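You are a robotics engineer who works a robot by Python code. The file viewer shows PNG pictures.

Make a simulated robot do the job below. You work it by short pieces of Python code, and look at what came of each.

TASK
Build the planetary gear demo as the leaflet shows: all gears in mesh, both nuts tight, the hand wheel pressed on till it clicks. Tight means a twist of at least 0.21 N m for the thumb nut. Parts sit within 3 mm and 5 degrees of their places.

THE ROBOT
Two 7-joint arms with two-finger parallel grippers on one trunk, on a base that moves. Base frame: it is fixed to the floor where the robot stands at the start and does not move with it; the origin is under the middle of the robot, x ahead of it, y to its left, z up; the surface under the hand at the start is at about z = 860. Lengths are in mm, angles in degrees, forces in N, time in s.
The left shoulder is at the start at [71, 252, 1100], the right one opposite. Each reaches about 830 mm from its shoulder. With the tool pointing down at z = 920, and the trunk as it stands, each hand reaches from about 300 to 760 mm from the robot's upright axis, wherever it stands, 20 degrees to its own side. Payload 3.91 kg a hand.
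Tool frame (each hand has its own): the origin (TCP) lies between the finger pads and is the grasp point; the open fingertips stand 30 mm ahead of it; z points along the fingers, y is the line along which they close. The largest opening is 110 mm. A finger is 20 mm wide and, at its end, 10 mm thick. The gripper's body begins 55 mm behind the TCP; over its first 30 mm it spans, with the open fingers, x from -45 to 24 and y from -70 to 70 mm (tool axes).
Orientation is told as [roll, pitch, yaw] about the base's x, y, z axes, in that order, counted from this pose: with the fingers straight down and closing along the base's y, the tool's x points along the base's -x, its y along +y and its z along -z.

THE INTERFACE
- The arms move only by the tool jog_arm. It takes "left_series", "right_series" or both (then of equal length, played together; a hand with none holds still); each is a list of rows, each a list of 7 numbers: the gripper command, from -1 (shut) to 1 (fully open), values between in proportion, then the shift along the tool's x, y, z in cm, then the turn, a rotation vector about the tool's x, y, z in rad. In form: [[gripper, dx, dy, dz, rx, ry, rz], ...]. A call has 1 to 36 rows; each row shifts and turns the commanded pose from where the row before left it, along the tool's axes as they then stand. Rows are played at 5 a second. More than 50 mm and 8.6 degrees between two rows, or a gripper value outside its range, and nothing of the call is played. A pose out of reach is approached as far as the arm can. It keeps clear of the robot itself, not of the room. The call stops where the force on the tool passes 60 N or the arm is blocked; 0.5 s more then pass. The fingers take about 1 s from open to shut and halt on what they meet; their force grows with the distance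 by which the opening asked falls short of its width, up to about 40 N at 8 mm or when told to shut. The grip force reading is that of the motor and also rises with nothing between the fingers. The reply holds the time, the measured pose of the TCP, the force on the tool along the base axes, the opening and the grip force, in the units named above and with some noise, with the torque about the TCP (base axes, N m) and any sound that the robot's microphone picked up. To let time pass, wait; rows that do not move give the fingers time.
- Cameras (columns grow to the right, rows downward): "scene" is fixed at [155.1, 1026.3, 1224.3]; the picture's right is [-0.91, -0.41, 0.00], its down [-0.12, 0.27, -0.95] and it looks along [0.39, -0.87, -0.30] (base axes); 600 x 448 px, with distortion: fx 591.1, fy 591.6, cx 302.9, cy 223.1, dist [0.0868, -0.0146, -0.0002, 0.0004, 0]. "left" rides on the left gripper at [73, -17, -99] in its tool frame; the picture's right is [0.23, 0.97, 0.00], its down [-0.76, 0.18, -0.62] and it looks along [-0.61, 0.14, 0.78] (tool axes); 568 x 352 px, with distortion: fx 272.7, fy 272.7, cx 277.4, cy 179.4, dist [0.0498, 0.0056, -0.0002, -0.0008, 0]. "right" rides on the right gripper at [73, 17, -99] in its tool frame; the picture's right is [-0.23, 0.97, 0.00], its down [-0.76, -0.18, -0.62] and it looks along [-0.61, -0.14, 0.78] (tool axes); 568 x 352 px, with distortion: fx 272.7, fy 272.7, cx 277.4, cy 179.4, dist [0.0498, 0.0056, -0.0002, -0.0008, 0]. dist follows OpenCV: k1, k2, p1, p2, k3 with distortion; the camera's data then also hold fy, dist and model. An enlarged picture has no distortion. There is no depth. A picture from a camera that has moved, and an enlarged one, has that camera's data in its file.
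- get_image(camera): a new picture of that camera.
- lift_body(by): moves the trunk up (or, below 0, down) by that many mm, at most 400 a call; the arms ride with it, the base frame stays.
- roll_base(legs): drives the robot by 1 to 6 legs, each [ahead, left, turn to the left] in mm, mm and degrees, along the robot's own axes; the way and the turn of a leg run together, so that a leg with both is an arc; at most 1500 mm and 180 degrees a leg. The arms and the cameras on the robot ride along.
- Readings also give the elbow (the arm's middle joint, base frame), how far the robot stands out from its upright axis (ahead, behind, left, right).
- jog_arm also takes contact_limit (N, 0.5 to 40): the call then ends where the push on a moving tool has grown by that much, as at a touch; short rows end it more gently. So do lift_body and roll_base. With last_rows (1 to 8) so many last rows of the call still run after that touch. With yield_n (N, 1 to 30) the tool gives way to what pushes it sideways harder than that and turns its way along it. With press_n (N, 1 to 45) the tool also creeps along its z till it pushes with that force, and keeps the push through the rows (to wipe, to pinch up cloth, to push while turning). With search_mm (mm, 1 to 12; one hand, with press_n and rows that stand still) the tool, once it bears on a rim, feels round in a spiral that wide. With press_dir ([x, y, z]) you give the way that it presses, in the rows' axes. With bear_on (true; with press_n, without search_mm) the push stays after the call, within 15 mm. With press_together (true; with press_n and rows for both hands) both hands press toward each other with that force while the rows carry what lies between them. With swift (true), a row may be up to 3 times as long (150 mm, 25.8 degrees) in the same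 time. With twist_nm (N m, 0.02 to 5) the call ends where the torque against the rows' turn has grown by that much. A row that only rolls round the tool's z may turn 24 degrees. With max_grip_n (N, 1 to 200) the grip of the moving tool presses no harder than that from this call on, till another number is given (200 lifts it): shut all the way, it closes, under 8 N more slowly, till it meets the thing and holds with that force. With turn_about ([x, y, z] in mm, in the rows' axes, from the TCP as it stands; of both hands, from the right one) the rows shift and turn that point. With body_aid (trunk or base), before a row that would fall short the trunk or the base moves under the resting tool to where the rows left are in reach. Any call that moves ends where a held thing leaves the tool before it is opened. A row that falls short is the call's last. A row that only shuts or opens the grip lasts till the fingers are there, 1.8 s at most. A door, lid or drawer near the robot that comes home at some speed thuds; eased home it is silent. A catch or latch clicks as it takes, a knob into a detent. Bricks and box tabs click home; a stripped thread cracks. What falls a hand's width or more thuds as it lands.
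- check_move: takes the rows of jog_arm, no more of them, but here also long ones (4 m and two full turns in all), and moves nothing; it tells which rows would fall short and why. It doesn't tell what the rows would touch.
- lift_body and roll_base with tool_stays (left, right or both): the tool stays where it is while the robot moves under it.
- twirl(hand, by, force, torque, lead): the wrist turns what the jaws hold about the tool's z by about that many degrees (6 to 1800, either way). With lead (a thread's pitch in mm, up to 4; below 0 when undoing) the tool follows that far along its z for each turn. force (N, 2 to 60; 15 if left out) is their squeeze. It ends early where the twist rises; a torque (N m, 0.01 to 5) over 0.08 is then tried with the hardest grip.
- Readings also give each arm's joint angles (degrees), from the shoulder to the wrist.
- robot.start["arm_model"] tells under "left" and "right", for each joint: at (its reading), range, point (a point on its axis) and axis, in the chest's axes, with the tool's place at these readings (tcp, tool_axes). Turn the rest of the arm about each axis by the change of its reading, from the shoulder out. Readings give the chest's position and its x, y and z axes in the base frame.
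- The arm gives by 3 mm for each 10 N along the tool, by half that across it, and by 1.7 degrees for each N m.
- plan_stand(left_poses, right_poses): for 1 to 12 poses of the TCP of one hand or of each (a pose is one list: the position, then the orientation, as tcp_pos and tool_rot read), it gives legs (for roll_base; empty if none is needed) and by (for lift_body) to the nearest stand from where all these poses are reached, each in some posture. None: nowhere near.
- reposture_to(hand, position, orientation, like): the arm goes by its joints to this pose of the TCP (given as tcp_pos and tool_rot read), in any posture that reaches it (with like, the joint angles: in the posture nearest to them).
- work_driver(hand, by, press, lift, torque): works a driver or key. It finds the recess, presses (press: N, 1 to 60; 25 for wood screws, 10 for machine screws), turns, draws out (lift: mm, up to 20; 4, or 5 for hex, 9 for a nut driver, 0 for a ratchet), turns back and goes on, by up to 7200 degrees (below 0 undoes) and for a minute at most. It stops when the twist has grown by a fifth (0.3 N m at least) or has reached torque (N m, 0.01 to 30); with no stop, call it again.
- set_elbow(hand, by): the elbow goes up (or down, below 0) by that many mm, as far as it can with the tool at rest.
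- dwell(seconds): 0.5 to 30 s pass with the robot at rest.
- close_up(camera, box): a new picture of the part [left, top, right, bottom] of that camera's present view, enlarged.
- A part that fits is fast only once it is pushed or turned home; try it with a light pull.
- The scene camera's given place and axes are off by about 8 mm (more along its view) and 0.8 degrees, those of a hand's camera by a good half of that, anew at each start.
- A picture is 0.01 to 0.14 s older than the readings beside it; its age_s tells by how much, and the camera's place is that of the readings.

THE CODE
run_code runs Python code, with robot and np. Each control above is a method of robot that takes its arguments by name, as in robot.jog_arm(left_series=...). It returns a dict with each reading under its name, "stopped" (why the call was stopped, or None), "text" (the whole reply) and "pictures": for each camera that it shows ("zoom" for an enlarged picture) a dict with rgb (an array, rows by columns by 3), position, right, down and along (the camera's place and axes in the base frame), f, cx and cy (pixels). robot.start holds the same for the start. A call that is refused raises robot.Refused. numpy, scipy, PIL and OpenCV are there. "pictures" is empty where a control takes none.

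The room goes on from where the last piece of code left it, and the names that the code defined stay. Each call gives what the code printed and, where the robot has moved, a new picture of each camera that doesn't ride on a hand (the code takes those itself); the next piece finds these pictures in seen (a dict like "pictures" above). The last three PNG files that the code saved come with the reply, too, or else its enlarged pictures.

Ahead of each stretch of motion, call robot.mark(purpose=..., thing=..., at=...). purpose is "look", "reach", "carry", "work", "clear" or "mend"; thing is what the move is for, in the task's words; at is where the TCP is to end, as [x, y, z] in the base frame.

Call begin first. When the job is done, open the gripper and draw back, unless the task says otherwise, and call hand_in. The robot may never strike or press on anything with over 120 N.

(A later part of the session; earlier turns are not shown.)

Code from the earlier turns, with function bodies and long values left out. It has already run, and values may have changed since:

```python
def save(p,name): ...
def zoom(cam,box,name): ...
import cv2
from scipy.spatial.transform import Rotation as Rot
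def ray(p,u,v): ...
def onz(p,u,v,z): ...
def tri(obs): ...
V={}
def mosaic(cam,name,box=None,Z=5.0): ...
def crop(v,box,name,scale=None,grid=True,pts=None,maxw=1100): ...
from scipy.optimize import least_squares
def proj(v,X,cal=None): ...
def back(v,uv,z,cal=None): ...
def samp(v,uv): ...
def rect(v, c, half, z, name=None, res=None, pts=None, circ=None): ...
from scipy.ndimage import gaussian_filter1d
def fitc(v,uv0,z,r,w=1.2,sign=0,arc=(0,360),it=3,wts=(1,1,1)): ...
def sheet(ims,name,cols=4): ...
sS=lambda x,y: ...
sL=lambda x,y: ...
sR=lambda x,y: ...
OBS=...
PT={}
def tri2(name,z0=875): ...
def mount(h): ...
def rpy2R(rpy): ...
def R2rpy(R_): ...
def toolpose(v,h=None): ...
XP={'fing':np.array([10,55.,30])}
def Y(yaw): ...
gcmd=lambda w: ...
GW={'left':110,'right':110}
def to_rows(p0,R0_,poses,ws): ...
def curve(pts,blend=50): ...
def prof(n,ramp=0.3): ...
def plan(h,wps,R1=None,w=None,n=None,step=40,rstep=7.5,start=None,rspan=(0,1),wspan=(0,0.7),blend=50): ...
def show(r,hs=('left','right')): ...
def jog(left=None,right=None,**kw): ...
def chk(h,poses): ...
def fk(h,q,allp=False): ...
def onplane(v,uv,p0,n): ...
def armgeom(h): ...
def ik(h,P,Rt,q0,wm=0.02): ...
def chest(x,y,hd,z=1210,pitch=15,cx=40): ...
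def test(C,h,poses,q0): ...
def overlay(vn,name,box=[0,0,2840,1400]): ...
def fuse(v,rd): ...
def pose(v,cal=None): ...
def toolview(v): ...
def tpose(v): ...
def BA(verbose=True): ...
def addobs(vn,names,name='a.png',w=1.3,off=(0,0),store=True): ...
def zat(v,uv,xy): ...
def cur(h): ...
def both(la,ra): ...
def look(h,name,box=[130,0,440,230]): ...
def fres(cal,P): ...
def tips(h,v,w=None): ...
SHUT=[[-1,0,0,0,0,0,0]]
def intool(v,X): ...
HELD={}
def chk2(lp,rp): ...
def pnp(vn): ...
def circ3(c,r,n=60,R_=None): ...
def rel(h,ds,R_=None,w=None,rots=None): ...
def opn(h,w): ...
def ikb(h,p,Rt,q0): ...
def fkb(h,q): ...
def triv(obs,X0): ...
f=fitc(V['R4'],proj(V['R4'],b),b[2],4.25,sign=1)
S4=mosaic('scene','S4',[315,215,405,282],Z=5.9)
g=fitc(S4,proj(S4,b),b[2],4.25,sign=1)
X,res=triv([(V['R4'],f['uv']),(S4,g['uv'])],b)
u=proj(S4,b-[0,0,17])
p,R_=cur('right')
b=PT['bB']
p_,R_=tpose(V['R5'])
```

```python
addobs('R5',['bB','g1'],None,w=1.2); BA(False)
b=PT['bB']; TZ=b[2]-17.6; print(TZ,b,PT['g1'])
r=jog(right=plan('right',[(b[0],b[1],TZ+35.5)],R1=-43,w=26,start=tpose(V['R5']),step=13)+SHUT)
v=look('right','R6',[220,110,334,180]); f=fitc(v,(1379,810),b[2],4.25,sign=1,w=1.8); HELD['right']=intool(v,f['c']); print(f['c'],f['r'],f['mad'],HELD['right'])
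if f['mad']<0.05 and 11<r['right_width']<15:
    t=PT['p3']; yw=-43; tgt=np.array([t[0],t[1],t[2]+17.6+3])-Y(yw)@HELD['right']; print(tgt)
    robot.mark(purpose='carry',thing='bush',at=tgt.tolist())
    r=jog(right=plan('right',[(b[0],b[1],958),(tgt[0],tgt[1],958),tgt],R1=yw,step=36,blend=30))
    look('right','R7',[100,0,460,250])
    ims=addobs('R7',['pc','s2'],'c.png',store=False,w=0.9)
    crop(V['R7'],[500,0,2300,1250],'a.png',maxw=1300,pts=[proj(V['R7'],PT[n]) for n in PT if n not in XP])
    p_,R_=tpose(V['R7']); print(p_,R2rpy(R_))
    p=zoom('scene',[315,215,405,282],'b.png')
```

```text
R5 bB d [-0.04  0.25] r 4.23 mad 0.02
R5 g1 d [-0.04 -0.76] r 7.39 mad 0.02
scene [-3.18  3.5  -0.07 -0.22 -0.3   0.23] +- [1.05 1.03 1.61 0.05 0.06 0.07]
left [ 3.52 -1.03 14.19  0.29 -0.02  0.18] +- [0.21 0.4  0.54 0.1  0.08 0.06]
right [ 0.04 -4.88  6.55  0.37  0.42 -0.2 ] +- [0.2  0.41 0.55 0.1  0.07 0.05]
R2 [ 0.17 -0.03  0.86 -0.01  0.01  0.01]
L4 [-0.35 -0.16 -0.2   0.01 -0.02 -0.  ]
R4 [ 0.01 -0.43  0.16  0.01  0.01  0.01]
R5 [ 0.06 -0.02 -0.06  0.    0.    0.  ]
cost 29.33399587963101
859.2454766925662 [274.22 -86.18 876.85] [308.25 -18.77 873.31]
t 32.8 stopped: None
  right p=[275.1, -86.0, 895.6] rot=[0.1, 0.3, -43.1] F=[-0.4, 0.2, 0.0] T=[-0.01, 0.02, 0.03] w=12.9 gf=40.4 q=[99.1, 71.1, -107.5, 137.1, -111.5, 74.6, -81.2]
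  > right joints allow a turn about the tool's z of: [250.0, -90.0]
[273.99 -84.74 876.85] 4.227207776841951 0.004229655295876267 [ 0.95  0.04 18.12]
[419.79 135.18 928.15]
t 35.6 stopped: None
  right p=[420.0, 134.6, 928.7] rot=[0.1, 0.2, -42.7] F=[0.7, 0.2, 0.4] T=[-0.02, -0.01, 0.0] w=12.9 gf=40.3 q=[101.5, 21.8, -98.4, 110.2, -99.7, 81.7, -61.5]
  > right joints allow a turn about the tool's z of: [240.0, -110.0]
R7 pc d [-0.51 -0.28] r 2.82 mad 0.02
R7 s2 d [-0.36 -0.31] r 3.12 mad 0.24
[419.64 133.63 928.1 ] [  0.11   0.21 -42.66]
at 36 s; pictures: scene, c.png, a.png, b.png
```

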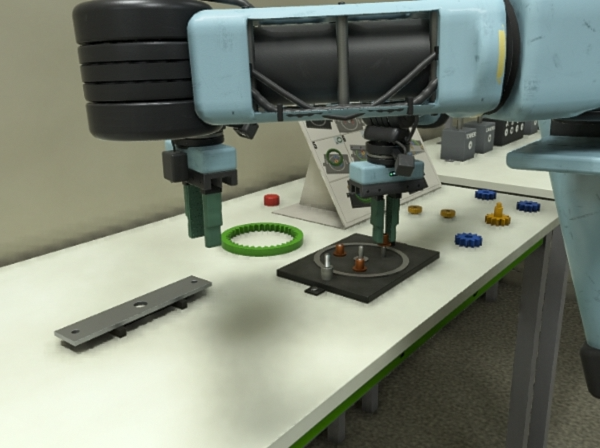

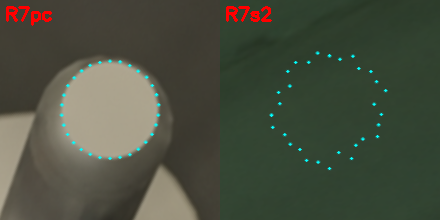

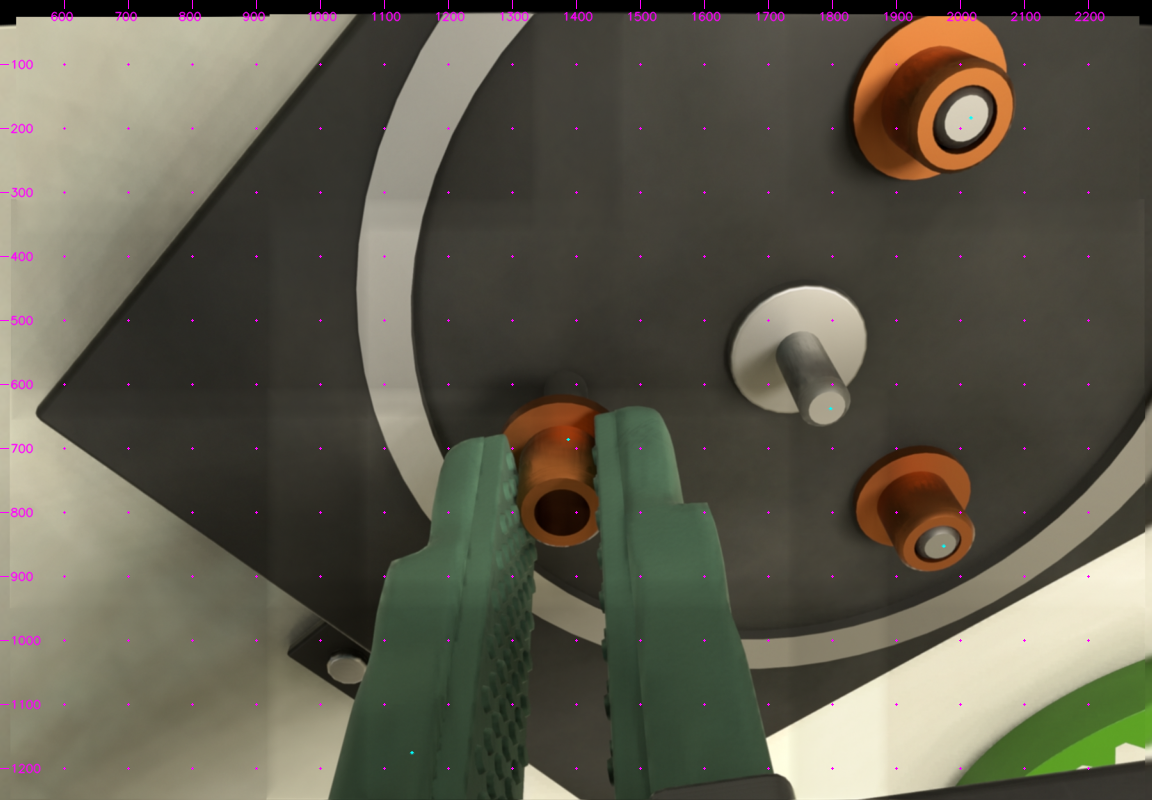

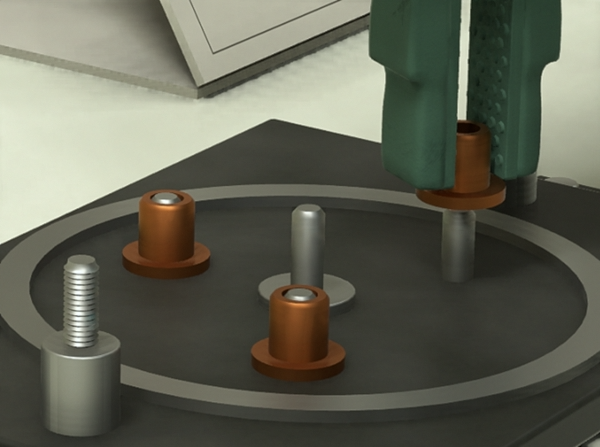

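```python
addobs('R7',['pc','p1','p2'],'c.png',w=.7,off=(-6,0)); p,R_=pnp('R7')
b=p+R_@HELD['right']; f=fitc(V['R7'],proj(V['R7'],b),b[2],4.25,sign=1); d=PT['p3']-f['c']; print(b,f['c'],f['r'],d)
if np.linalg.norm(d[:2])<2.5:
    dz=d[2]-0.4-0.4
    r=jog(right=rel('right',[(.8*d[0],.8*d[1],-2.)]+[(0,0,(dz+5.2)/4)]*4+[(0,0,-2.2),(0,0,-1.0)],R_),contact_limit=8)
    p=zoom('scene',[315,215,405,282],'b.png')
    print(cur('right')[0])
def gearfit(v,c,z,N=12,r0=16.8,r1=23.,arc=None,col=None,name=None):
    # polar image of the top face, for the tooth phase
    th=np.radians(np.arange(0,360,0.25)); rr=np.linspace(r0,r1,40)
    X=np.stack([c[0]+np.cos(th)[None,:]*rr[:,None],c[1]+np.sin(th)[None,:]*rr[:,None],np.full((len(rr),len(th)),z)],-1)
    return samp(v,proj(v,X))
sheet([rect(V['R5'],PT['g1'],28,PT['g1'][2],res=.1),rect(V['R1'],PT['g3'],28,PT['g1'][2],res=.1),rect(V['R0'],PT['g2'],28,PT['g1'][2],res=.1)],'a.png')
```

```text
R7 pc d [-0.51 -0.28] r 2.82 mad 0.02
R7 p1 d [-0.43 -0.41] r 2.82 mad 0.00
R7 p2 d [-0.53 -0.33] r 2.85 mad 0.03
pnp R7 [ 0.43  0.09 -0.29  0.01  0.02 -0.01] res [ 0.   0.4  0.  -0.2  0.  -0.3] tool [419.96 133.99 928.37] [  0.12   0.21 -42.64]
[419.27 134.74 910.25] [419.27 134.74 910.25] 4.206455072316433 [ -0.15   1.12 -20.83]
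t 37.2 stopped: None
  right p=[420.9, 134.2, 907.9] rot=[0.1, 0.2, -42.7] F=[-0.1, 0.4, 0.9] T=[0.02, 0.03, 0.03] w=12.9 gf=40.1 q=[99.5, 21.3, -99.8, 108.9, -102.0, 80.2, -61.7]
  > right joints allow a turn about the tool's z of: [250.0, -110.0]
[420.23 135.08 907.65]
at 37 s; pictures: scene, c.png, b.png, a.png
```

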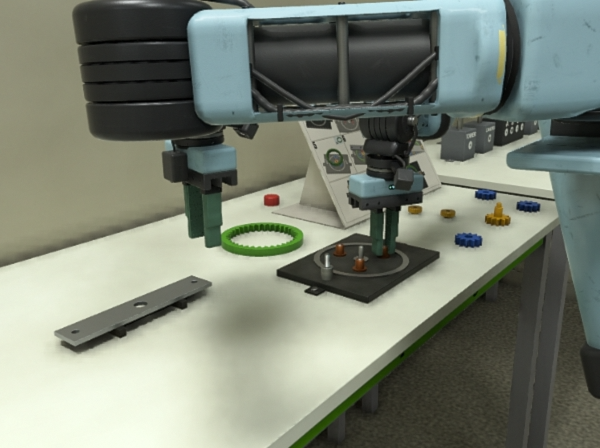

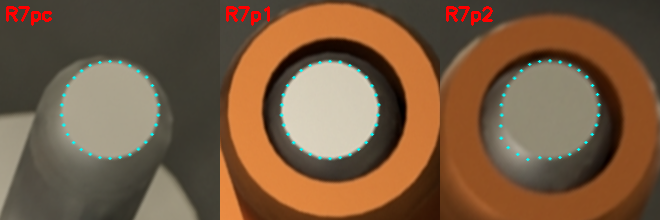

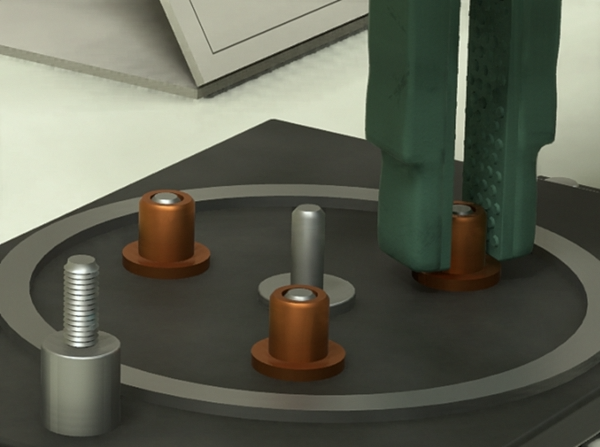

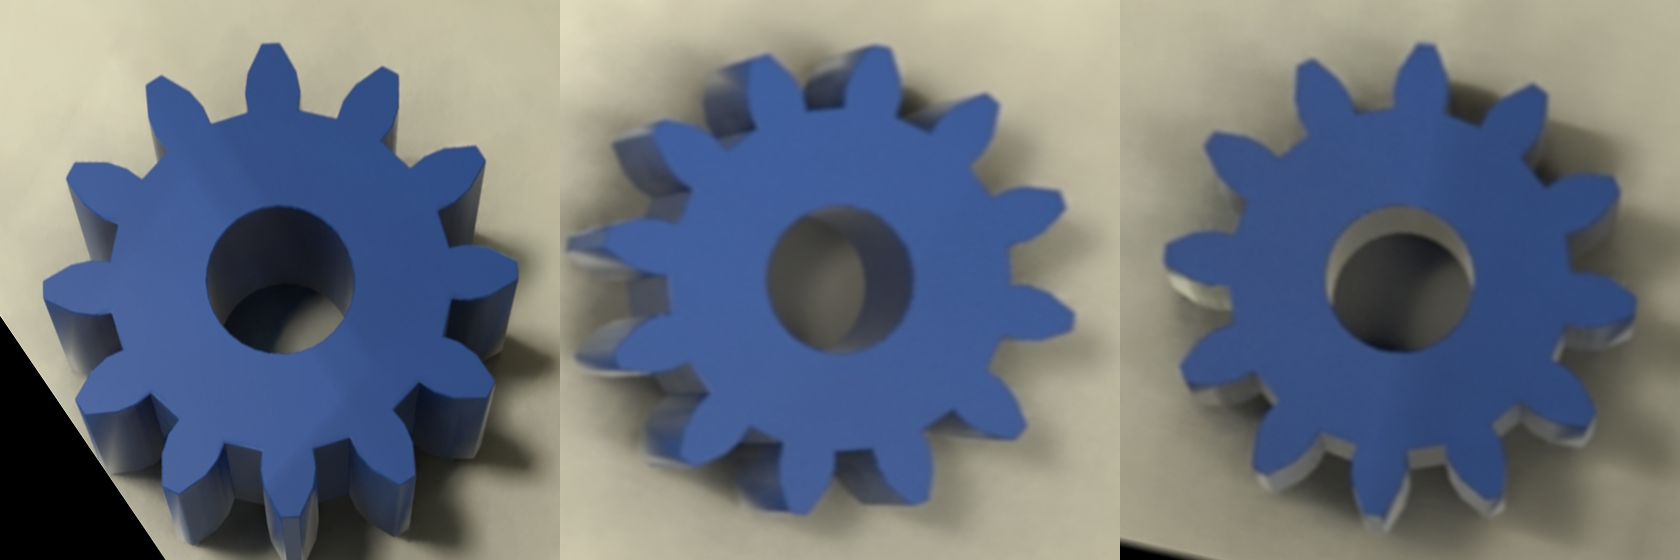

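```python
def profile(N,rs,hw,tip):
    # points and normals of tooth flanks and tips; tooth 0 points along +x
    P=[];Nn=[]
    for i in range(len(rs)-1):
        a=np.array([rs[i],hw[i]]);b=np.array([rs[i+1],hw[i+1]]); t=(b-a)/np.linalg.norm(b-a); n=np.array([-t[1],t[0]])
        for u in (0.25,0.5,0.75):
            for s in (1,-1): P.append((a+(b-a)*u)*[1,s]);Nn.append(n*[1,s])
    for y in (-.3,.3): P.append([tip,y]);Nn.append([1,0])
    P=np.array(P);Nn=np.array(Nn); o=[];m=[]
    for k in range(N):
        a=2*np.pi*k/N; M=np.array([[np.cos(a),-np.sin(a)],[np.sin(a),np.cos(a)]]); o.append(P@M.T);m.append(Nn@M.T)
    return np.concatenate(o),np.concatenate(m)
GP=profile(12,[17,19.,21,23.7],[2.5,2.7,2.3,0.9],23.75)
def gearfit(v,c,ph,pr=None,ws=(1.2,.8,.5,.4),mask=None,half=28):
    P0,N0=GP if pr is None else pr; x=np.array([c[0],c[1],ph,1.]); z=c[2]
    def tf(x):
        a=np.radians(x[2]);M=np.array([[np.cos(a),-np.sin(a)],[np.sin(a),np.cos(a)]]); return x[:2]+x[3]*P0@M.T,N0@M.T
    for w in ws:
        P,Nn=tf(x); s=np.linspace(-w,w,41); X=P[:,None]+Nn[:,None]*s[None,:,None]
        I=samp(v,proj(v,np.concatenate([X,np.full(X.shape[:2]+(1,),z)],-1))); g=np.linalg.norm(gaussian_filter1d(I,2,axis=1,order=1,mode='nearest'),axis=-1)
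        j=g.argmax(1); E=X[np.arange(len(P)),j]; ok=(g.max(1)/(s[1]-s[0])>25)&(j>2)&(j<38)
        if mask is not None: ok&=mask(I)
        def res(y):
            Q,M=tf(y); return ((E-Q)*M).sum(1)[ok]
        o=least_squares(res,x,loss='cauchy',f_scale=0.08); x=o.x
    im=rect(v,[x[0],x[1]],half,z,res=half/280,pts=E[ok])
    print('gear',v['name'],'c',np.r_[x[:2],z],'phase %.2f scale %.4f mad %.3f n %d'%(x[2],x[3],np.median(abs(o.fun)),ok.sum()))
    return dict(c=np.r_[x[:2],z],ph=x[2],s=x[3],im=im,mad=np.median(abs(o.fun)))
blue=lambda I:(I[:,2,2]>I[:,2,1]*1.15)&(I[:,2,2]>I[:,2,0]*1.4)
G={n:gearfit(V[vn],PT[n],ph,mask=blue) for n,vn,ph in [('g1','R5',2.3),('g3','R1',-10.3),('g2','R0',-6.5)]}
p,R_=cur('right'); b=PT['g1']; yw=G['g1']['ph']-45
robot.mark(purpose='clear',thing='bush',at=[p[0],p[1],960])
r=jog(right=opn('right',26))
robot.mark(purpose='reach',thing='planet gear',at=[b[0],b[1],892])
r=jog(right=plan('right',[(p[0],p[1],962),(b[0],b[1],958),(b[0],b[1],916)],R1=yw,w=60,blend=35,wspan=(.2,.7)))
v=look('right','R8',[190,50,380,200])
g=gearfit(v,b,G['g1']['ph'],mask=blue); sheet([g['im'],crop(v,[950,250,1900,1000],None,scale=.75)],'a.png')
p_,R_=tpose(v); print(p_,R2rpy(R_))
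p=zoom('scene',[315,215,405,282],'b.png')
```

```text
gear R5 c [308.26 -18.82 873.31] phase 2.36 scale 1.0009 mad 0.042 n 240
gear R1 c [ 230.89 -292.31  873.33] phase -10.20 scale 1.0041 mad 0.063 n 240
gear R0 c [ 327.55 -357.35  873.33] phase -6.38 scale 1.0045 mad 0.077 n 240
t 37.8 stopped: None
  right p=[420.9, 134.2, 907.8] rot=[0.1, 0.2, -42.7] F=[0.2, 0.7, 0.5] T=[0.03, 0.01, 0.02] w=25.7 gf=0.1 q=[99.5, 21.3, -99.8, 108.9, -102.0, 80.2, -61.7]
  > left_mean force: [-0.26, -0.19, 0.2]
  > right_mean force: [-0.03, 0.26, 0.1]
  > right joints allow a turn about the tool's z of: [250.0, -110.0]
t 40.0 stopped: None
  right p=[307.5, -17.8, 914.8] rot=[-0.1, -0.2, -42.7] F=[-1.3, 0.5, 1.1] T=[0.04, -0.02, 0.0] w=59.9 gf=0.2 q=[100.3, 55.9, -104.0, 136.2, -108.4, 79.4, -68.4]
  > right joints allow a turn about the tool's z of: [240.0, -110.0]
gear R8 c [308.45 -19.26 873.31] phase 2.34 scale 1.0087 mad 0.059 n 240
[307.06 -18.18 915.06] [ -0.16  -0.2  -42.66]
at 40 s; pictures: scene, a.png, b.png
```

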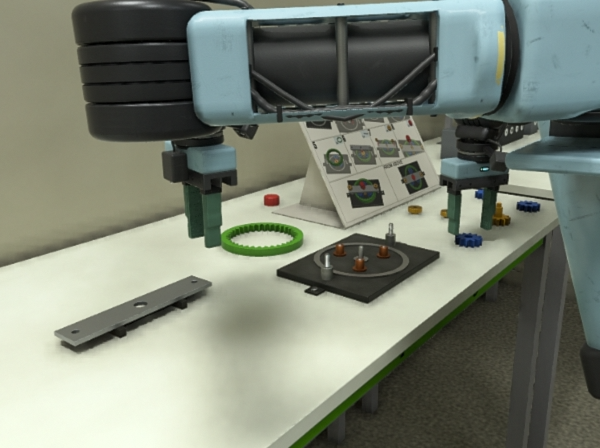

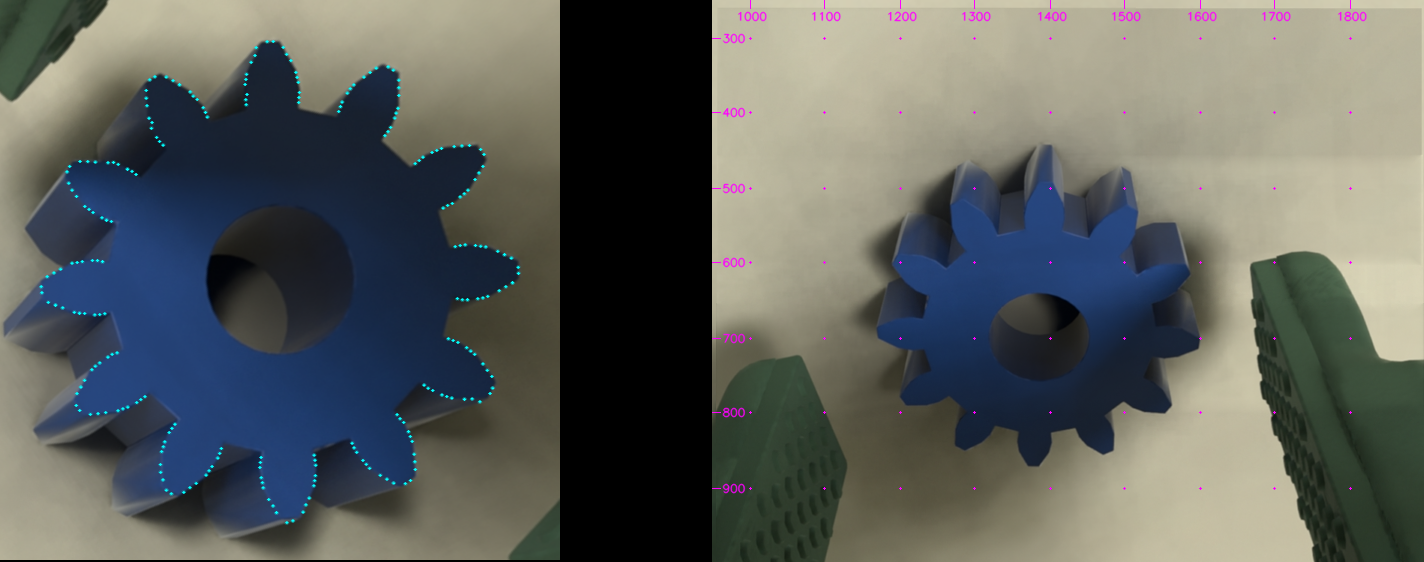

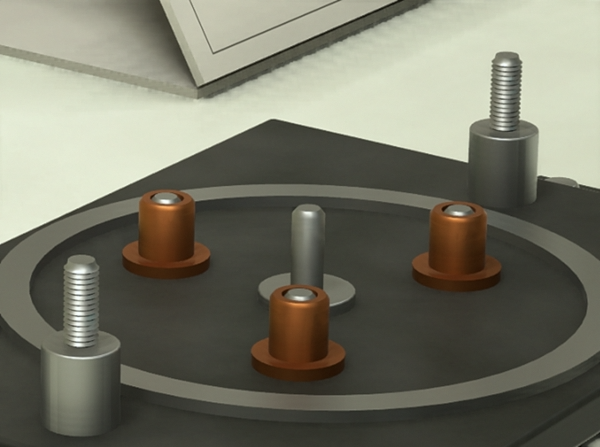

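```python
GS=1.003
def gear_in_tool(v,c,ph,pr=None,mask=blue,gs=None,half=28):
    g=gearfit(v,c,ph,pr=pr,mask=mask,half=half); o,_=pose(v); X=o+(g['c']-o)*(gs or GS)/g['s']; p,R_=tpose(v)
    g.update(X=X,t=intool(v,X),tz=intool(v,g['c']),rel=g['ph']-R2rpy(R_)[2]); print('  by size',X,'in tool',g['t'],'by height',g['tz'],'rel phase %.2f'%g['rel']); return g
PHI=np.mean([(np.degrees(np.arctan2(*(PT[n]-PT['pc'])[1::-1])))%30 for n in ['p1','p2','p3']]); print('PHI',PHI,[np.degrees(np.arctan2(*(PT[n]-PT['pc'])[1::-1])) for n in ['p1','p2','p3','s1','s2']])
g=gear_in_tool(V['R8'],g['c'],g['ph']); X=(g['X']+g['c'])/2
r=jog(right=plan('right',[(X[0]-.2,X[1]+.2,X[2]+19.5)],R1=yw,w=56,start=tpose(V['R8']),step=12)+SHUT)
v=look('right','R9',[190,80,380,210]); g=gear_in_tool(v,g['c'],g['ph']); HELD['right']=(g['t']+g['tz'])/2
sheet([g['im']],'c.png')
if g['mad']<0.1 and 43<r['right_width']<48:
    t=PT['p2']; yw=PHI-15-g['rel']; tgt=np.array([t[0],t[1],t[2]+14+3])-Y(yw)@HELD['right']; print(tgt,yw)
    robot.mark(purpose='carry',thing='planet gear',at=tgt.tolist())
    r=jog(right=plan('right',[(X[0],X[1],957),(tgt[0],tgt[1],957),tgt],R1=yw,step=36,blend=30))
    v=look('right','R10',[100,0,460,250])
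    ims=addobs('R10',['pc','p3'],None,store=False,w=1.1)
    crop(v,[500,0,2300,1250],'a.png',maxw=1300,pts=[proj(v,PT[n]) for n in PT if n not in XP])
    p_,R_=tpose(v); print(p_,R2rpy(R_))
    p=zoom('scene',[315,215,405,282],'b.png')
```

```text
PHI 16.628616051617623 [np.float64(106.6273482989895), np.float64(-13.323149584684923), np.float64(-133.4183505594517), np.float64(76.65586835551166), np.float64(-103.43891971338262)]
gear R8 c [308.45 -19.26 873.31] phase 2.34 scale 1.0087 mad 0.059 n 240
  by size [308.2  -18.9  874.06] in tool [-1.19  0.36 41.01] by height [-1.61  0.26 41.76] rel phase 45.00
t 41.6 stopped: None
  right p=[308.1, -19.4, 893.9] rot=[0.1, 0.1, -42.6] F=[0.3, 0.7, 1.6] T=[-0.02, 0.03, 0.0] w=45.2 gf=40.1 q=[98.5, 55.4, -106.5, 134.2, -111.4, 76.6, -69.0]
  > right joints allow a turn about the tool's z of: [250.0, -110.0]
gear R9 c [307.93 -19.42 873.31] phase 2.22 scale 1.0058 mad 0.059 n 233
  by size [307.81 -19.24 873.62] in tool [-0.55  0.02 19.85] by height [-0.76 -0.03 20.17] rel phase 44.88
[488.4  157.22 926.4 ] -43.247568172495946
t 44.4 stopped: None
  right p=[490.5, 157.9, 925.1] rot=[0.2, 0.2, -43.2] F=[0.1, 0.3, -0.3] T=[0.0, -0.02, 0.0] w=45.2 gf=39.8 q=[101.8, 13.1, -97.8, 91.8, -96.7, 80.7, -70.8]
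  > right joints allow a turn about the tool's z of: [250.0, -100.0]
R10 pc d [0.73 0.77] r 2.80 mad 0.02
R10 p3 d [0.96 1.02] r 2.82 mad 0.02
[490.87 157.75 924.87] [  0.2    0.1  -43.14]
at 44 s; pictures: scene, c.png, a.png, b.png
```

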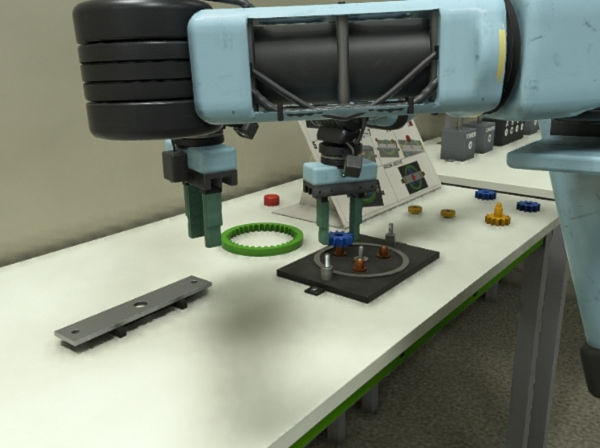

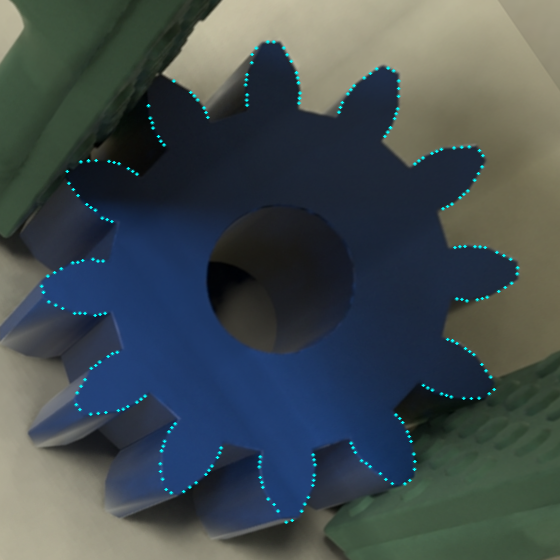

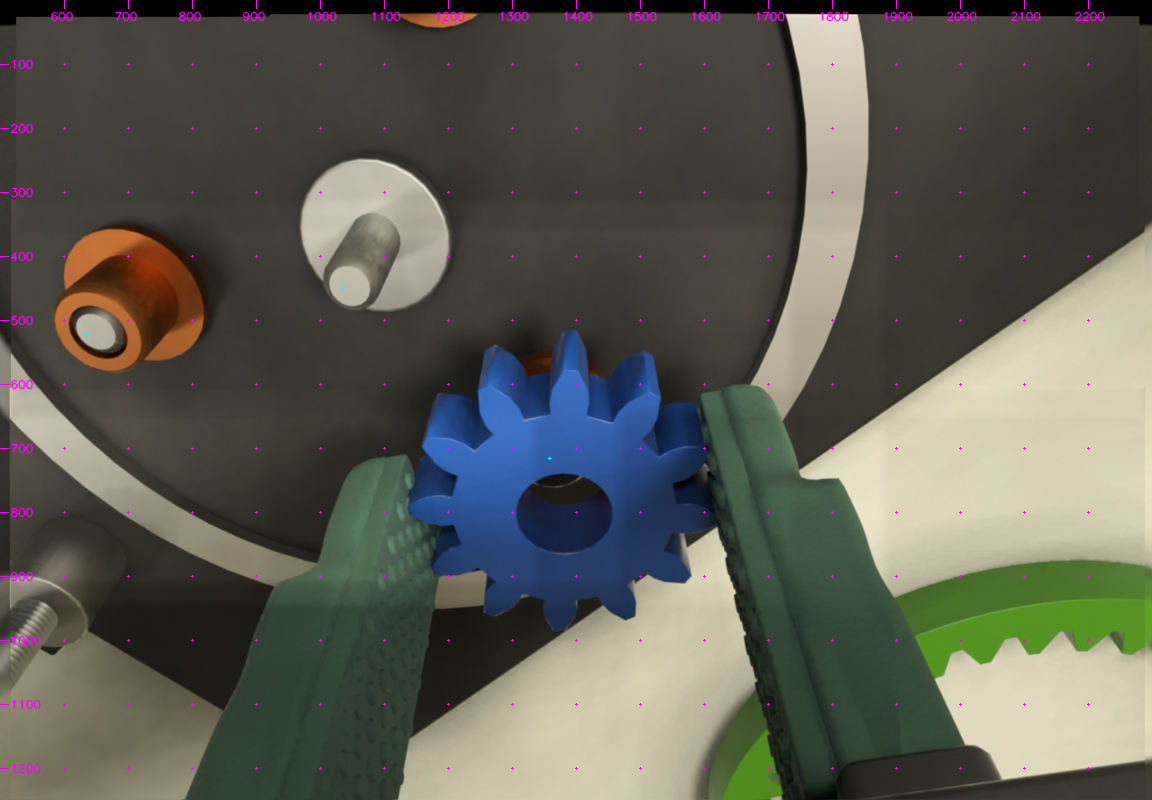

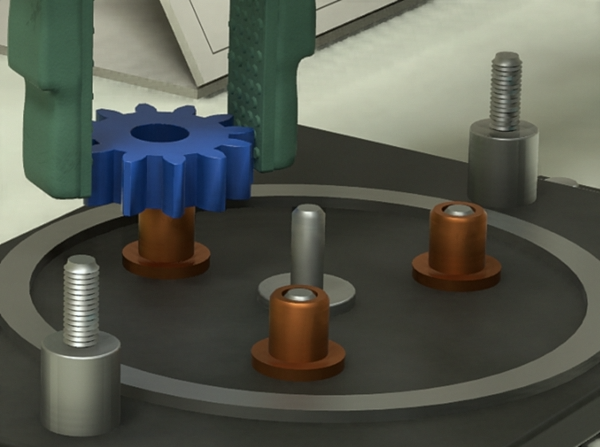

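```python
def planet_offset(vn,pin,marks,off=(0,0)):
    v=V[vn]; ims=addobs(vn,marks,None,w=1.0,off=off); p,R_=pnp(vn)
    b=p+R_@HELD['right']; g=gear_in_tool(v,b,PHI-15)
    S4=mosaic('scene','S4',[315,215,405,282],Z=5.9); f=fitc(S4,proj(S4,b),b[2],7.4,sign=1); print('scene',f['c'],f['r'],f['mad'])
    X,res=triv([(v,proj(v,g['c'])),(S4,f['uv'])],b); print('tri',X,res,intool(v,X),'offset to go',PT[pin]-X,'phase err',(g['ph']-PHI+30)%30-15)
    sheet([cv2.resize(g['im'],(220,220)),rect(S4,f['c'],11,b[2],res=.1,pts=f['P'][::3])]+ims,'c.png',5)
    return X,R_,g
X,R_,g=planet_offset('R10','p2',['pc','p3'],off=(10,-3))
```

```text
R10 pc d [0.73 0.77] r 2.80 mad 0.01
R10 p3 d [0.96 1.02] r 2.82 mad 0.01
pnp R10 [-0.77  0.44 -0.65 -0.01 -0.04 -0.02] res [ 0.2 -0.1 -0.3  0.2] tool [490.15 157.31 925.66] [  0.16   0.1  -43.15]
gear R10 c [490.63 156.94 905.65] phase 1.73 scale 1.0097 mad 0.078 n 237
  by size [490.35 157.35 906.38] in tool [-0.16  0.11 19.28] by height [-0.65 -0.   20.01] rel phase 44.88
scene [490.76 156.17 905.65] 7.306471129443657 0.10214780206031282
tri [490.49 157.14 906.  ] [-0.11 -0.04 -0.32 -0.07] [-0.4   0.05 19.65] offset to go [ -1.61  -0.37 -16.61] phase err 0.1002703253570818
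at 44 s; pictures: c.png
```

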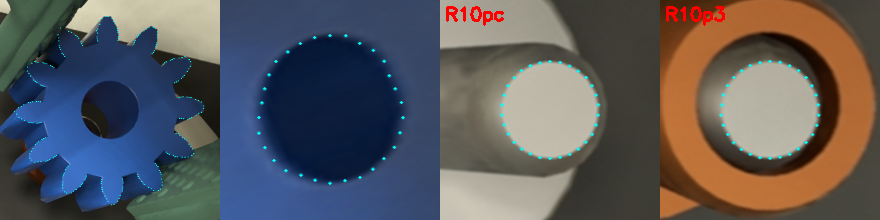

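```python
GS=1.006
def lower(h,d,dz,R_,first=-1.5,rot=None,lim=8,gain=.8):
    n=int(np.ceil(abs(dz-first+3)/4.6))
    return jog(**{h:rel(h,[(gain*d[0],gain*d[1],first)]+[(0,0,(dz-first+3)/n)]*n+[(0,0,-2),(0,0,-1.0)],R_,rots=None if rot is None else [rot])},contact_limit=lim)
d=PT['p2']-X
r=lower('right',d,888.4-X[2]-.3,R_,first=-1.)
p=zoom('scene',[315,215,405,282],'b.png'); print(cur('right')[0])
print(chk('right',[((489,157,965),-43),((327,-357,965),-51.4),((327,-357,892),-51.4),((327,-357,965),-51),((436,207,965),-73),((436,207,905),-73),((436,207,965),-73),((231,-292,965),-85),((231,-292,892),-85),((231,-292,965),-85),((419,136,965),-103),((419,136,905),-103)]))
```

```text
t 46.1 stopped: None
  right p=[488.8, 156.6, 907.8] rot=[0.2, 0.2, -43.2] F=[-0.3, -0.3, 0.6] T=[0.0, -0.01, 0.0] w=45.2 gf=40.1 q=[100.2, 13.0, -98.8, 91.3, -98.1, 79.4, -70.9]
  > right joints allow a turn about the tool's z of: [260.0, -100.0]
[488.81 157.43 907.95]
every row is in reach
at 46 s; pictures: scene, b.png
```

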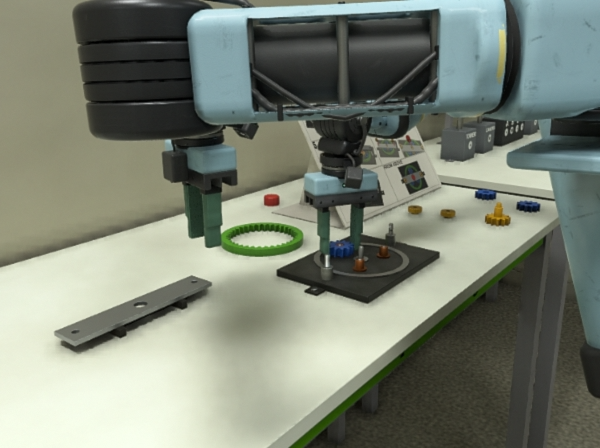

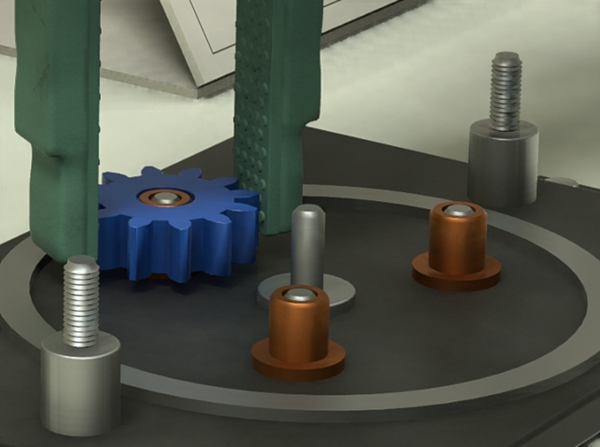

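```python
def to_planet(n,yw,vn):
    p,R_=cur('right'); b=G[n]['c']
    robot.mark(purpose='clear',thing='planet gear',at=[p[0],p[1],960])
    r=jog(right=opn('right',55))
    robot.mark(purpose='reach',thing='planet gear',at=[b[0],b[1],893])
    r=jog(right=plan('right',[(p[0],p[1],970),(b[0],b[1],962),(b[0],b[1],917)],R1=yw,w=60,blend=35,wspan=(.2,.7),rspan=(.12,.9),step=45))
    v=look('right',vn,[190,50,380,200])
    g=gear_in_tool(v,b,G[n]['ph']); sheet([g['im'],crop(v,[950,250,1900,1000],None,scale=.75)],'a.png')
    p_,R_=tpose(v); print(p_,R2rpy(R_))
    zoom('scene',[315,215,405,282],'b.png'); return g
yw=G['g2']['ph']-45
g=to_planet('g2',yw,'R11')
```

```text
t 46.7 stopped: None
  right p=[488.8, 156.6, 907.6] rot=[0.2, 0.1, -43.7] F=[0.1, -0.4, 0.0] T=[0.0, -0.03, 0.02] w=54.8 gf=0.0 q=[100.2, 13.0, -98.8, 91.2, -98.2, 79.4, -70.4]
  > left_mean force: [0.0, 0.09, -0.3]
  > right_mean force: [-0.01, -0.36, 0.01]
  > right joints allow a turn about the tool's z of: [260.0, -100.0]
t 50.7 stopped: None
  right p=[331.7, -358.3, 919.5] rot=[-0.4, -0.1, -51.1] F=[-0.1, -0.7, -0.3] T=[0.01, 0.04, 0.05] w=61.1 gf=0.0 q=[98.4, 80.1, -96.0, 91.8, -92.5, 74.8, -130.5]
  > right joints allow a turn about the tool's z of: [300.0, -40.0]
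gear R11 c [ 327.95 -357.1   873.33] phase -6.43 scale 1.0016 mad 0.058 n 239
  by size [ 328.07 -357.39  872.73] in tool [ 3.25 -1.81 46.69] by height [ 3.56 -1.73 46.09] rel phase 44.64
[ 331.71 -358.5   919.41] [ -0.4   -0.13 -51.08]
at 51 s; pictures: scene, a.png, b.png
```

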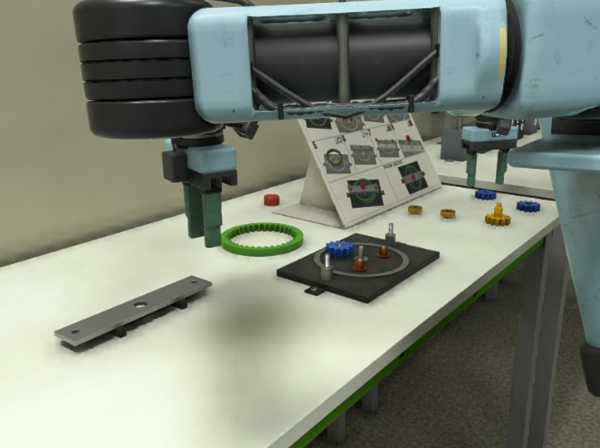

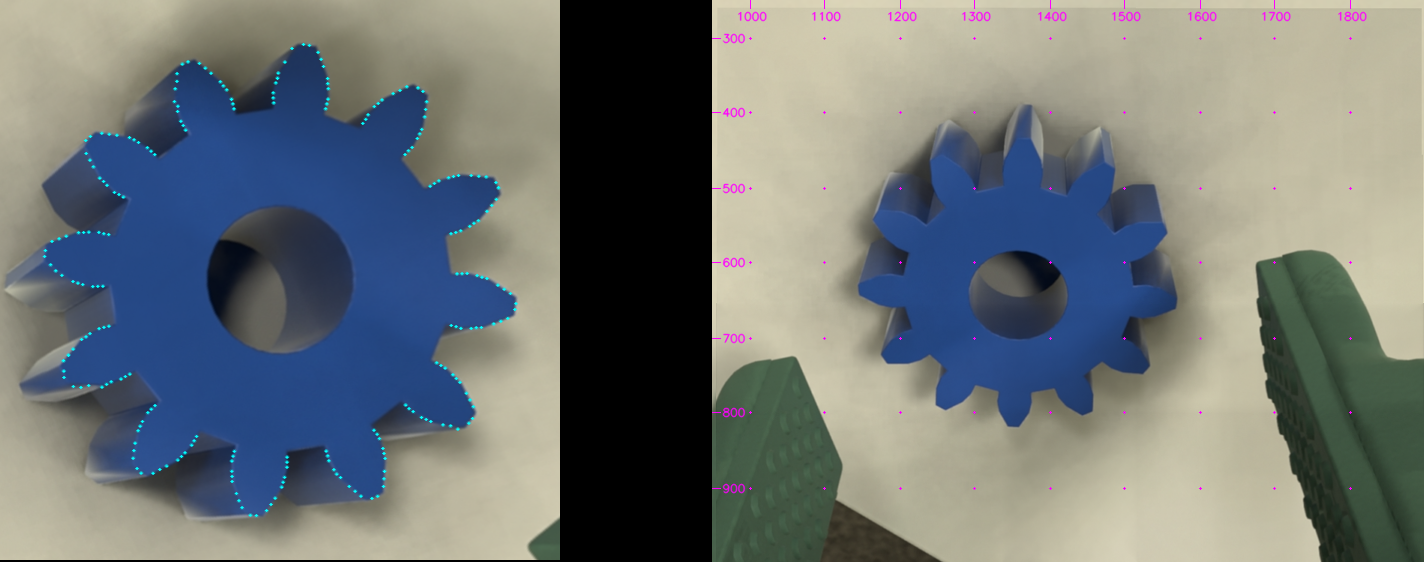

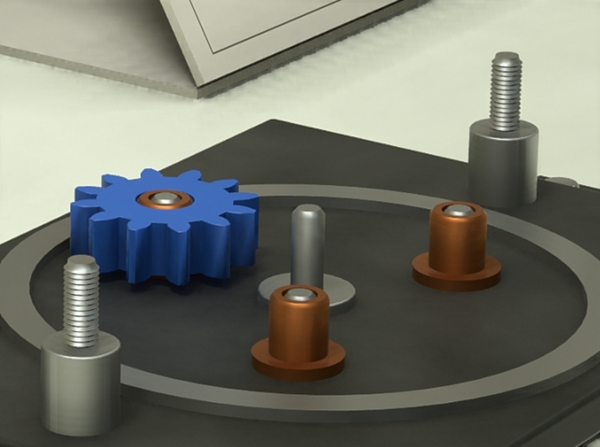

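```python
CMD={'right':(tpose(V['R11'])[0],rpy2R([-.28,-.02,-50.97])),'left':cur('left')}
def blendR(A,B,k): return A@Rot.from_rotvec(k*Rot.from_matrix(A.T@B).as_rotvec()).as_matrix()
def jog(left=None,right=None,**kw):
    a={}
    if left is not None: a['left_series']=left
    if right is not None: a['right_series']=right
    r=robot.jog_arm(**a,**kw); hs=[(h,x) for h,x in [('left',left),('right',right)] if x is not None]
    show(r,[h for h,x in hs])
    for h,x in hs:
        GW[h]=(x[-1][0]+1)*55; p,R_=CMD[h]
        for row in x: p=p+R_@np.array(row[1:4])*10; R_=R_@Rot.from_rotvec(row[4:]).as_matrix()
        pm,Rm=cur(h)
        if r['stopped'] or 'press_n' in kw or 'yield_n' in kw: CMD[h]=(pm,Rm)
        else:
            print('   track err',pm-p,np.degrees(Rot.from_matrix(Rm@R_.T).as_rotvec())); CMD[h]=(p+.5*(pm-p),blendR(R_,Rm,.2))
    return r
def go(h,wps,**k):
    st=k.pop('start',None)
    return plan(h,wps,start=CMD[h] if st is None else ((st+CMD[h][0])/2,CMD[h][1]),**k)
def carry_planet(g,yw,pin,k,va,vb,vc):
    X=(g['X']+g['c'])/2
    r=jog(right=go('right',[(X[0],X[1],X[2]+19.5)],R1=yw,w=56,start=tpose(V[va])[0],step=12)+SHUT)
    v=look('right',vb,[190,80,380,210]); g=gear_in_tool(v,g['c'],g['ph']); HELD['right']=(2*g['t']+g['tz'])/3
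    sheet([g['im']],'c.png')
    if g['mad']<0.1 and 43<r['right_width']<48:
        t=PT[pin]; yw=PHI-15-(g['rel']%30)+30*k; tgt=np.array([t[0],t[1],t[2]+14+4])-Y(yw)@HELD['right']; print(tgt,yw)
        robot.mark(purpose='carry',thing='planet gear',at=tgt.tolist())
        r=jog(right=go('right',[(X[0],X[1],962),(tgt[0],tgt[1],960),tgt],R1=yw,step=42,blend=30,rspan=(.08,.9)))
        v=look('right',vc,[100,0,460,250])
        crop(v,[500,0,2300,1250],'a.png',maxw=1300,pts=[proj(v,PT[n]) for n in PT if n not in XP])
        p_,R_=tpose(v); print(p_,R2rpy(R_))
        zoom('scene',[315,215,405,282],'b.png')
carry_planet(g,yw,'p1',-2,'R11','R12','R13')
```

```text
t 52.5 stopped: None
  right p=[326.2, -357.3, 892.4] rot=[0.1, -0.3, -51.4] F=[0.2, 0.4, 0.1] T=[-0.01, -0.02, -0.03] w=45.1 gf=39.8 q=[95.3, 79.7, -97.0, 91.0, -92.9, 70.3, -130.1]
  > right joints allow a turn about the tool's z of: [300.0, -40.0]
   track err [-1.27 -0.26 -0.1 ] [-0.14 -0.24 -0.08]
gear R12 c [ 326.61 -357.2   873.33] phase -6.35 scale 0.9993 mad 0.065 n 238
  by size [ 326.82 -357.65  872.59] in tool [-0.08 -0.06 19.83] by height [ 0.41  0.05 19.1 ] rel phase 45.11
[436.08 206.64 927.  ] -73.48022613084781
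t 56.9 stopped: None
  right p=[437.5, 207.9, 928.1] rot=[0.3, -0.3, -73.6] F=[0.2, 1.1, -1.0] T=[-0.02, 0.03, 0.01] w=45.1 gf=39.7 q=[100.7, 8.9, -97.5, 100.1, -99.3, 83.0, -27.7]
  > right joints allow a turn about the tool's z of: [210.0, -140.0]
   track err [1.39 1.22 0.81] [-0.21 -0.36 -0.15]
[437.46 207.85 927.8 ] [  0.28  -0.3  -73.63]
at 57 s; pictures: scene, c.png, a.png, b.png
```

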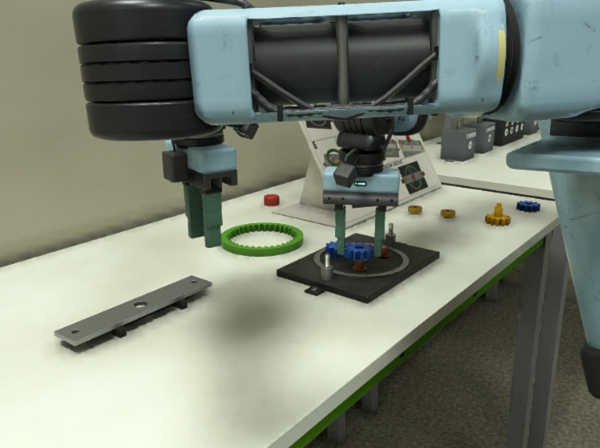

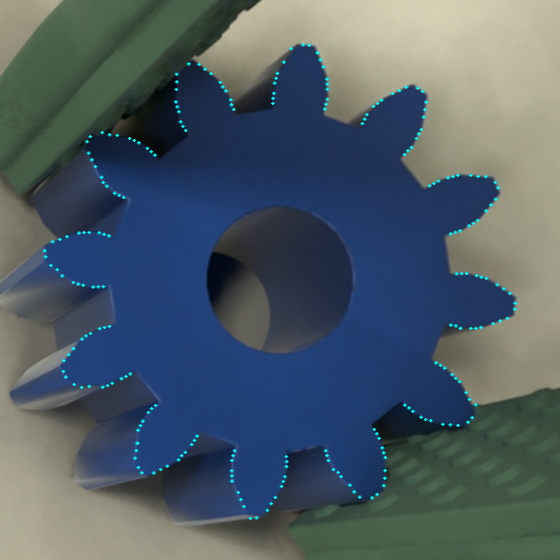

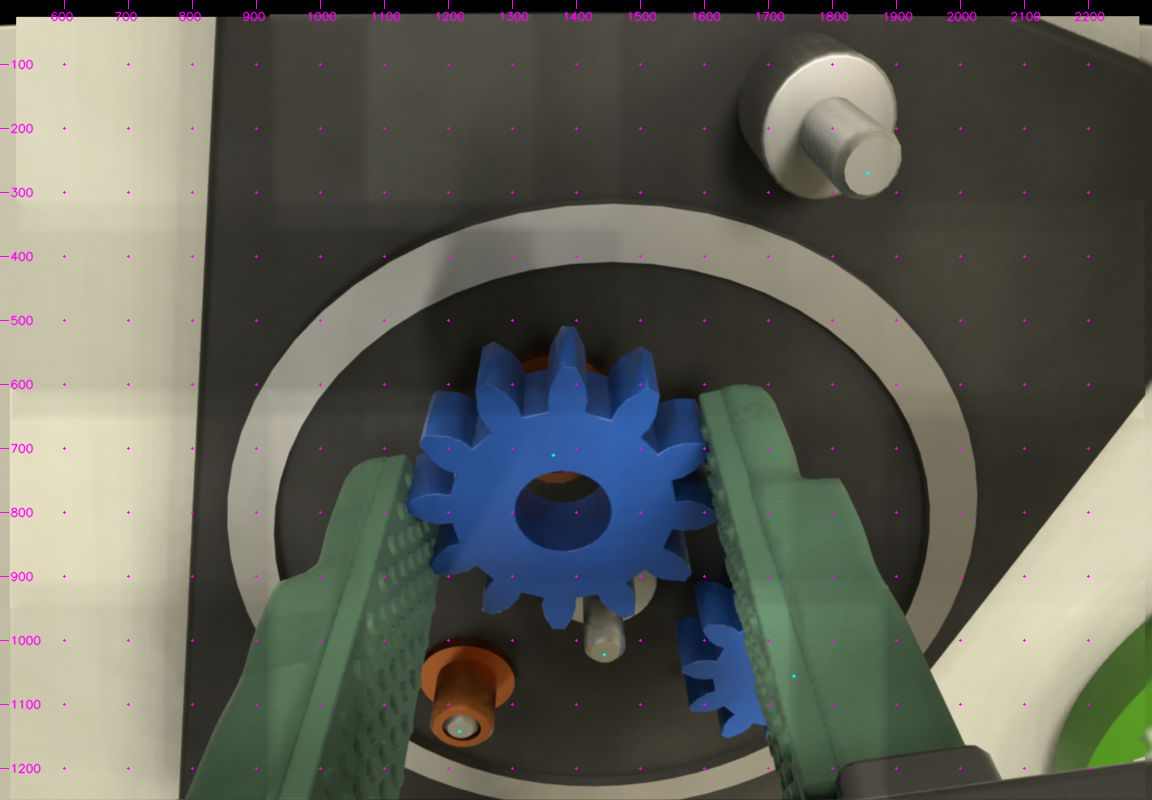

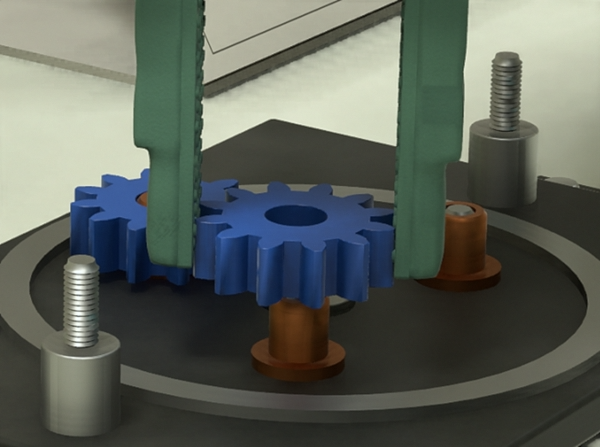

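```python
X,R_,g=planet_offset('R13','p1',['pc','p3','s1'],off=(3,-8))
```

```text
R13 pc d [0.38 1.04] r 3.13 mad 0.15
R13 p3 d [0.6  1.17] r 3.27 mad 0.16
R13 s1 d [0.34 0.75] r 3.16 mad 0.07
pnp R13 [-0.46  0.68  0.09 -0.03 -0.02  0.  ] res [ 0.4 -0.  -0.4  0.1 -0.1  0.1] tool [437.   207.2  928.19] [  0.26  -0.32 -73.64]
gear R13 c [437.07 207.17 908.6 ] phase 1.40 scale 1.0118 mad 0.079 n 235
  by size [437.04 207.59 909.23] in tool [ 0.48  0.07 18.96] by height [ 0.06 -0.03 19.59] rel phase 75.04
scene [437.1  207.54 908.6 ] 7.285444823089125 0.07075646307958916
tri [437.09 207.11 908.5 ] [ 0.2  -0.09  0.58 -0.13] [-0.   -0.02 19.69] offset to go [ -1.06  -0.4  -19.09] phase err -0.22640996180478545
at 57 s; pictures: c.png
```

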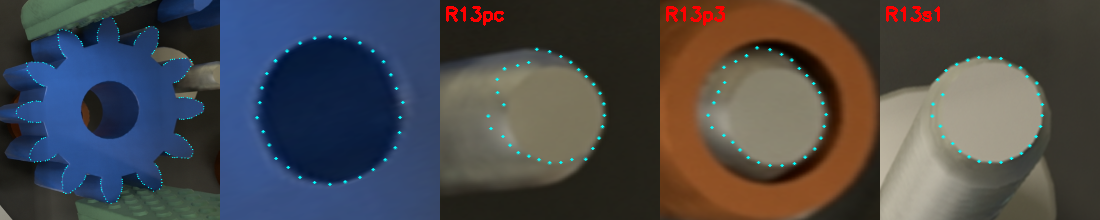

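```python
del OBS['R13']['pc'],OBS['R13']['p3']
r=lower('right',[-1.06,-.6],888.4-X[2]-.3,R_,first=-2.5)
zoom('scene',[315,215,405,282],'c.png'); z=cur('right')[0][2]; print(z)
if r['stopped'] is None and z<909.3:
    yw=G['g3']['ph']-75
    g=to_planet('g3',yw,'R14')
```

```text
t 58.6 stopped: None
  right p=[437.8, 207.6, 907.1] rot=[0.2, -0.2, -73.6] F=[0.3, 0.9, 0.0] T=[0.01, 0.01, 0.01] w=45.1 gf=39.7 q=[98.9, 8.7, -99.0, 99.3, -101.3, 81.5, -27.8]
  > right joints allow a turn about the tool's z of: [210.0, -140.0]
   track err [ 1.2  -0.09  0.16] [-0.11 -0.15 -0.09]
907.1664708241642
t 59.4 stopped: None
  right p=[437.8, 207.7, 907.1] rot=[0.2, -0.2, -73.6] F=[0.2, 0.0, -0.4] T=[-0.03, -0.01, 0.01] w=55.1 gf=0.0 q=[98.9, 8.7, -99.0, 99.3, -101.3, 81.5, -27.8]
  > left_mean force: [-0.03, -0.08, 0.15]
  > right_mean force: [-0.5, 0.38, -0.12]
  > right joints allow a turn about the tool's z of: [210.0, -140.0]
   track err [0.6  0.05 0.08] [-0.09 -0.12 -0.07]
t 63.4 stopped: None
  right p=[229.0, -292.1, 917.3] rot=[-0.1, 0.3, -85.1] F=[0.1, -0.2, -0.2] T=[-0.02, 0.04, 0.0] w=61.3 gf=0.1 q=[101.8, 97.9, -102.8, 118.5, -98.4, 72.7, -86.9]
  > right joints allow a turn about the tool's z of: [250.0, -80.0]
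   track err [-2.31 -0.32  0.7 ] [0.14 0.05 0.04]
gear R14 c [ 230.76 -292.07  873.33] phase -10.18 scale 1.0059 mad 0.059 n 240
  by size [ 230.76 -292.08  873.32] in tool [ 0.45  2.12 44.06] by height [ 0.45  2.13 44.05] rel phase 74.92
[ 228.8  -292.87  917.38] [ -0.13   0.23 -85.1 ]
at 63 s; pictures: scene, c.png, a.png, b.png
```

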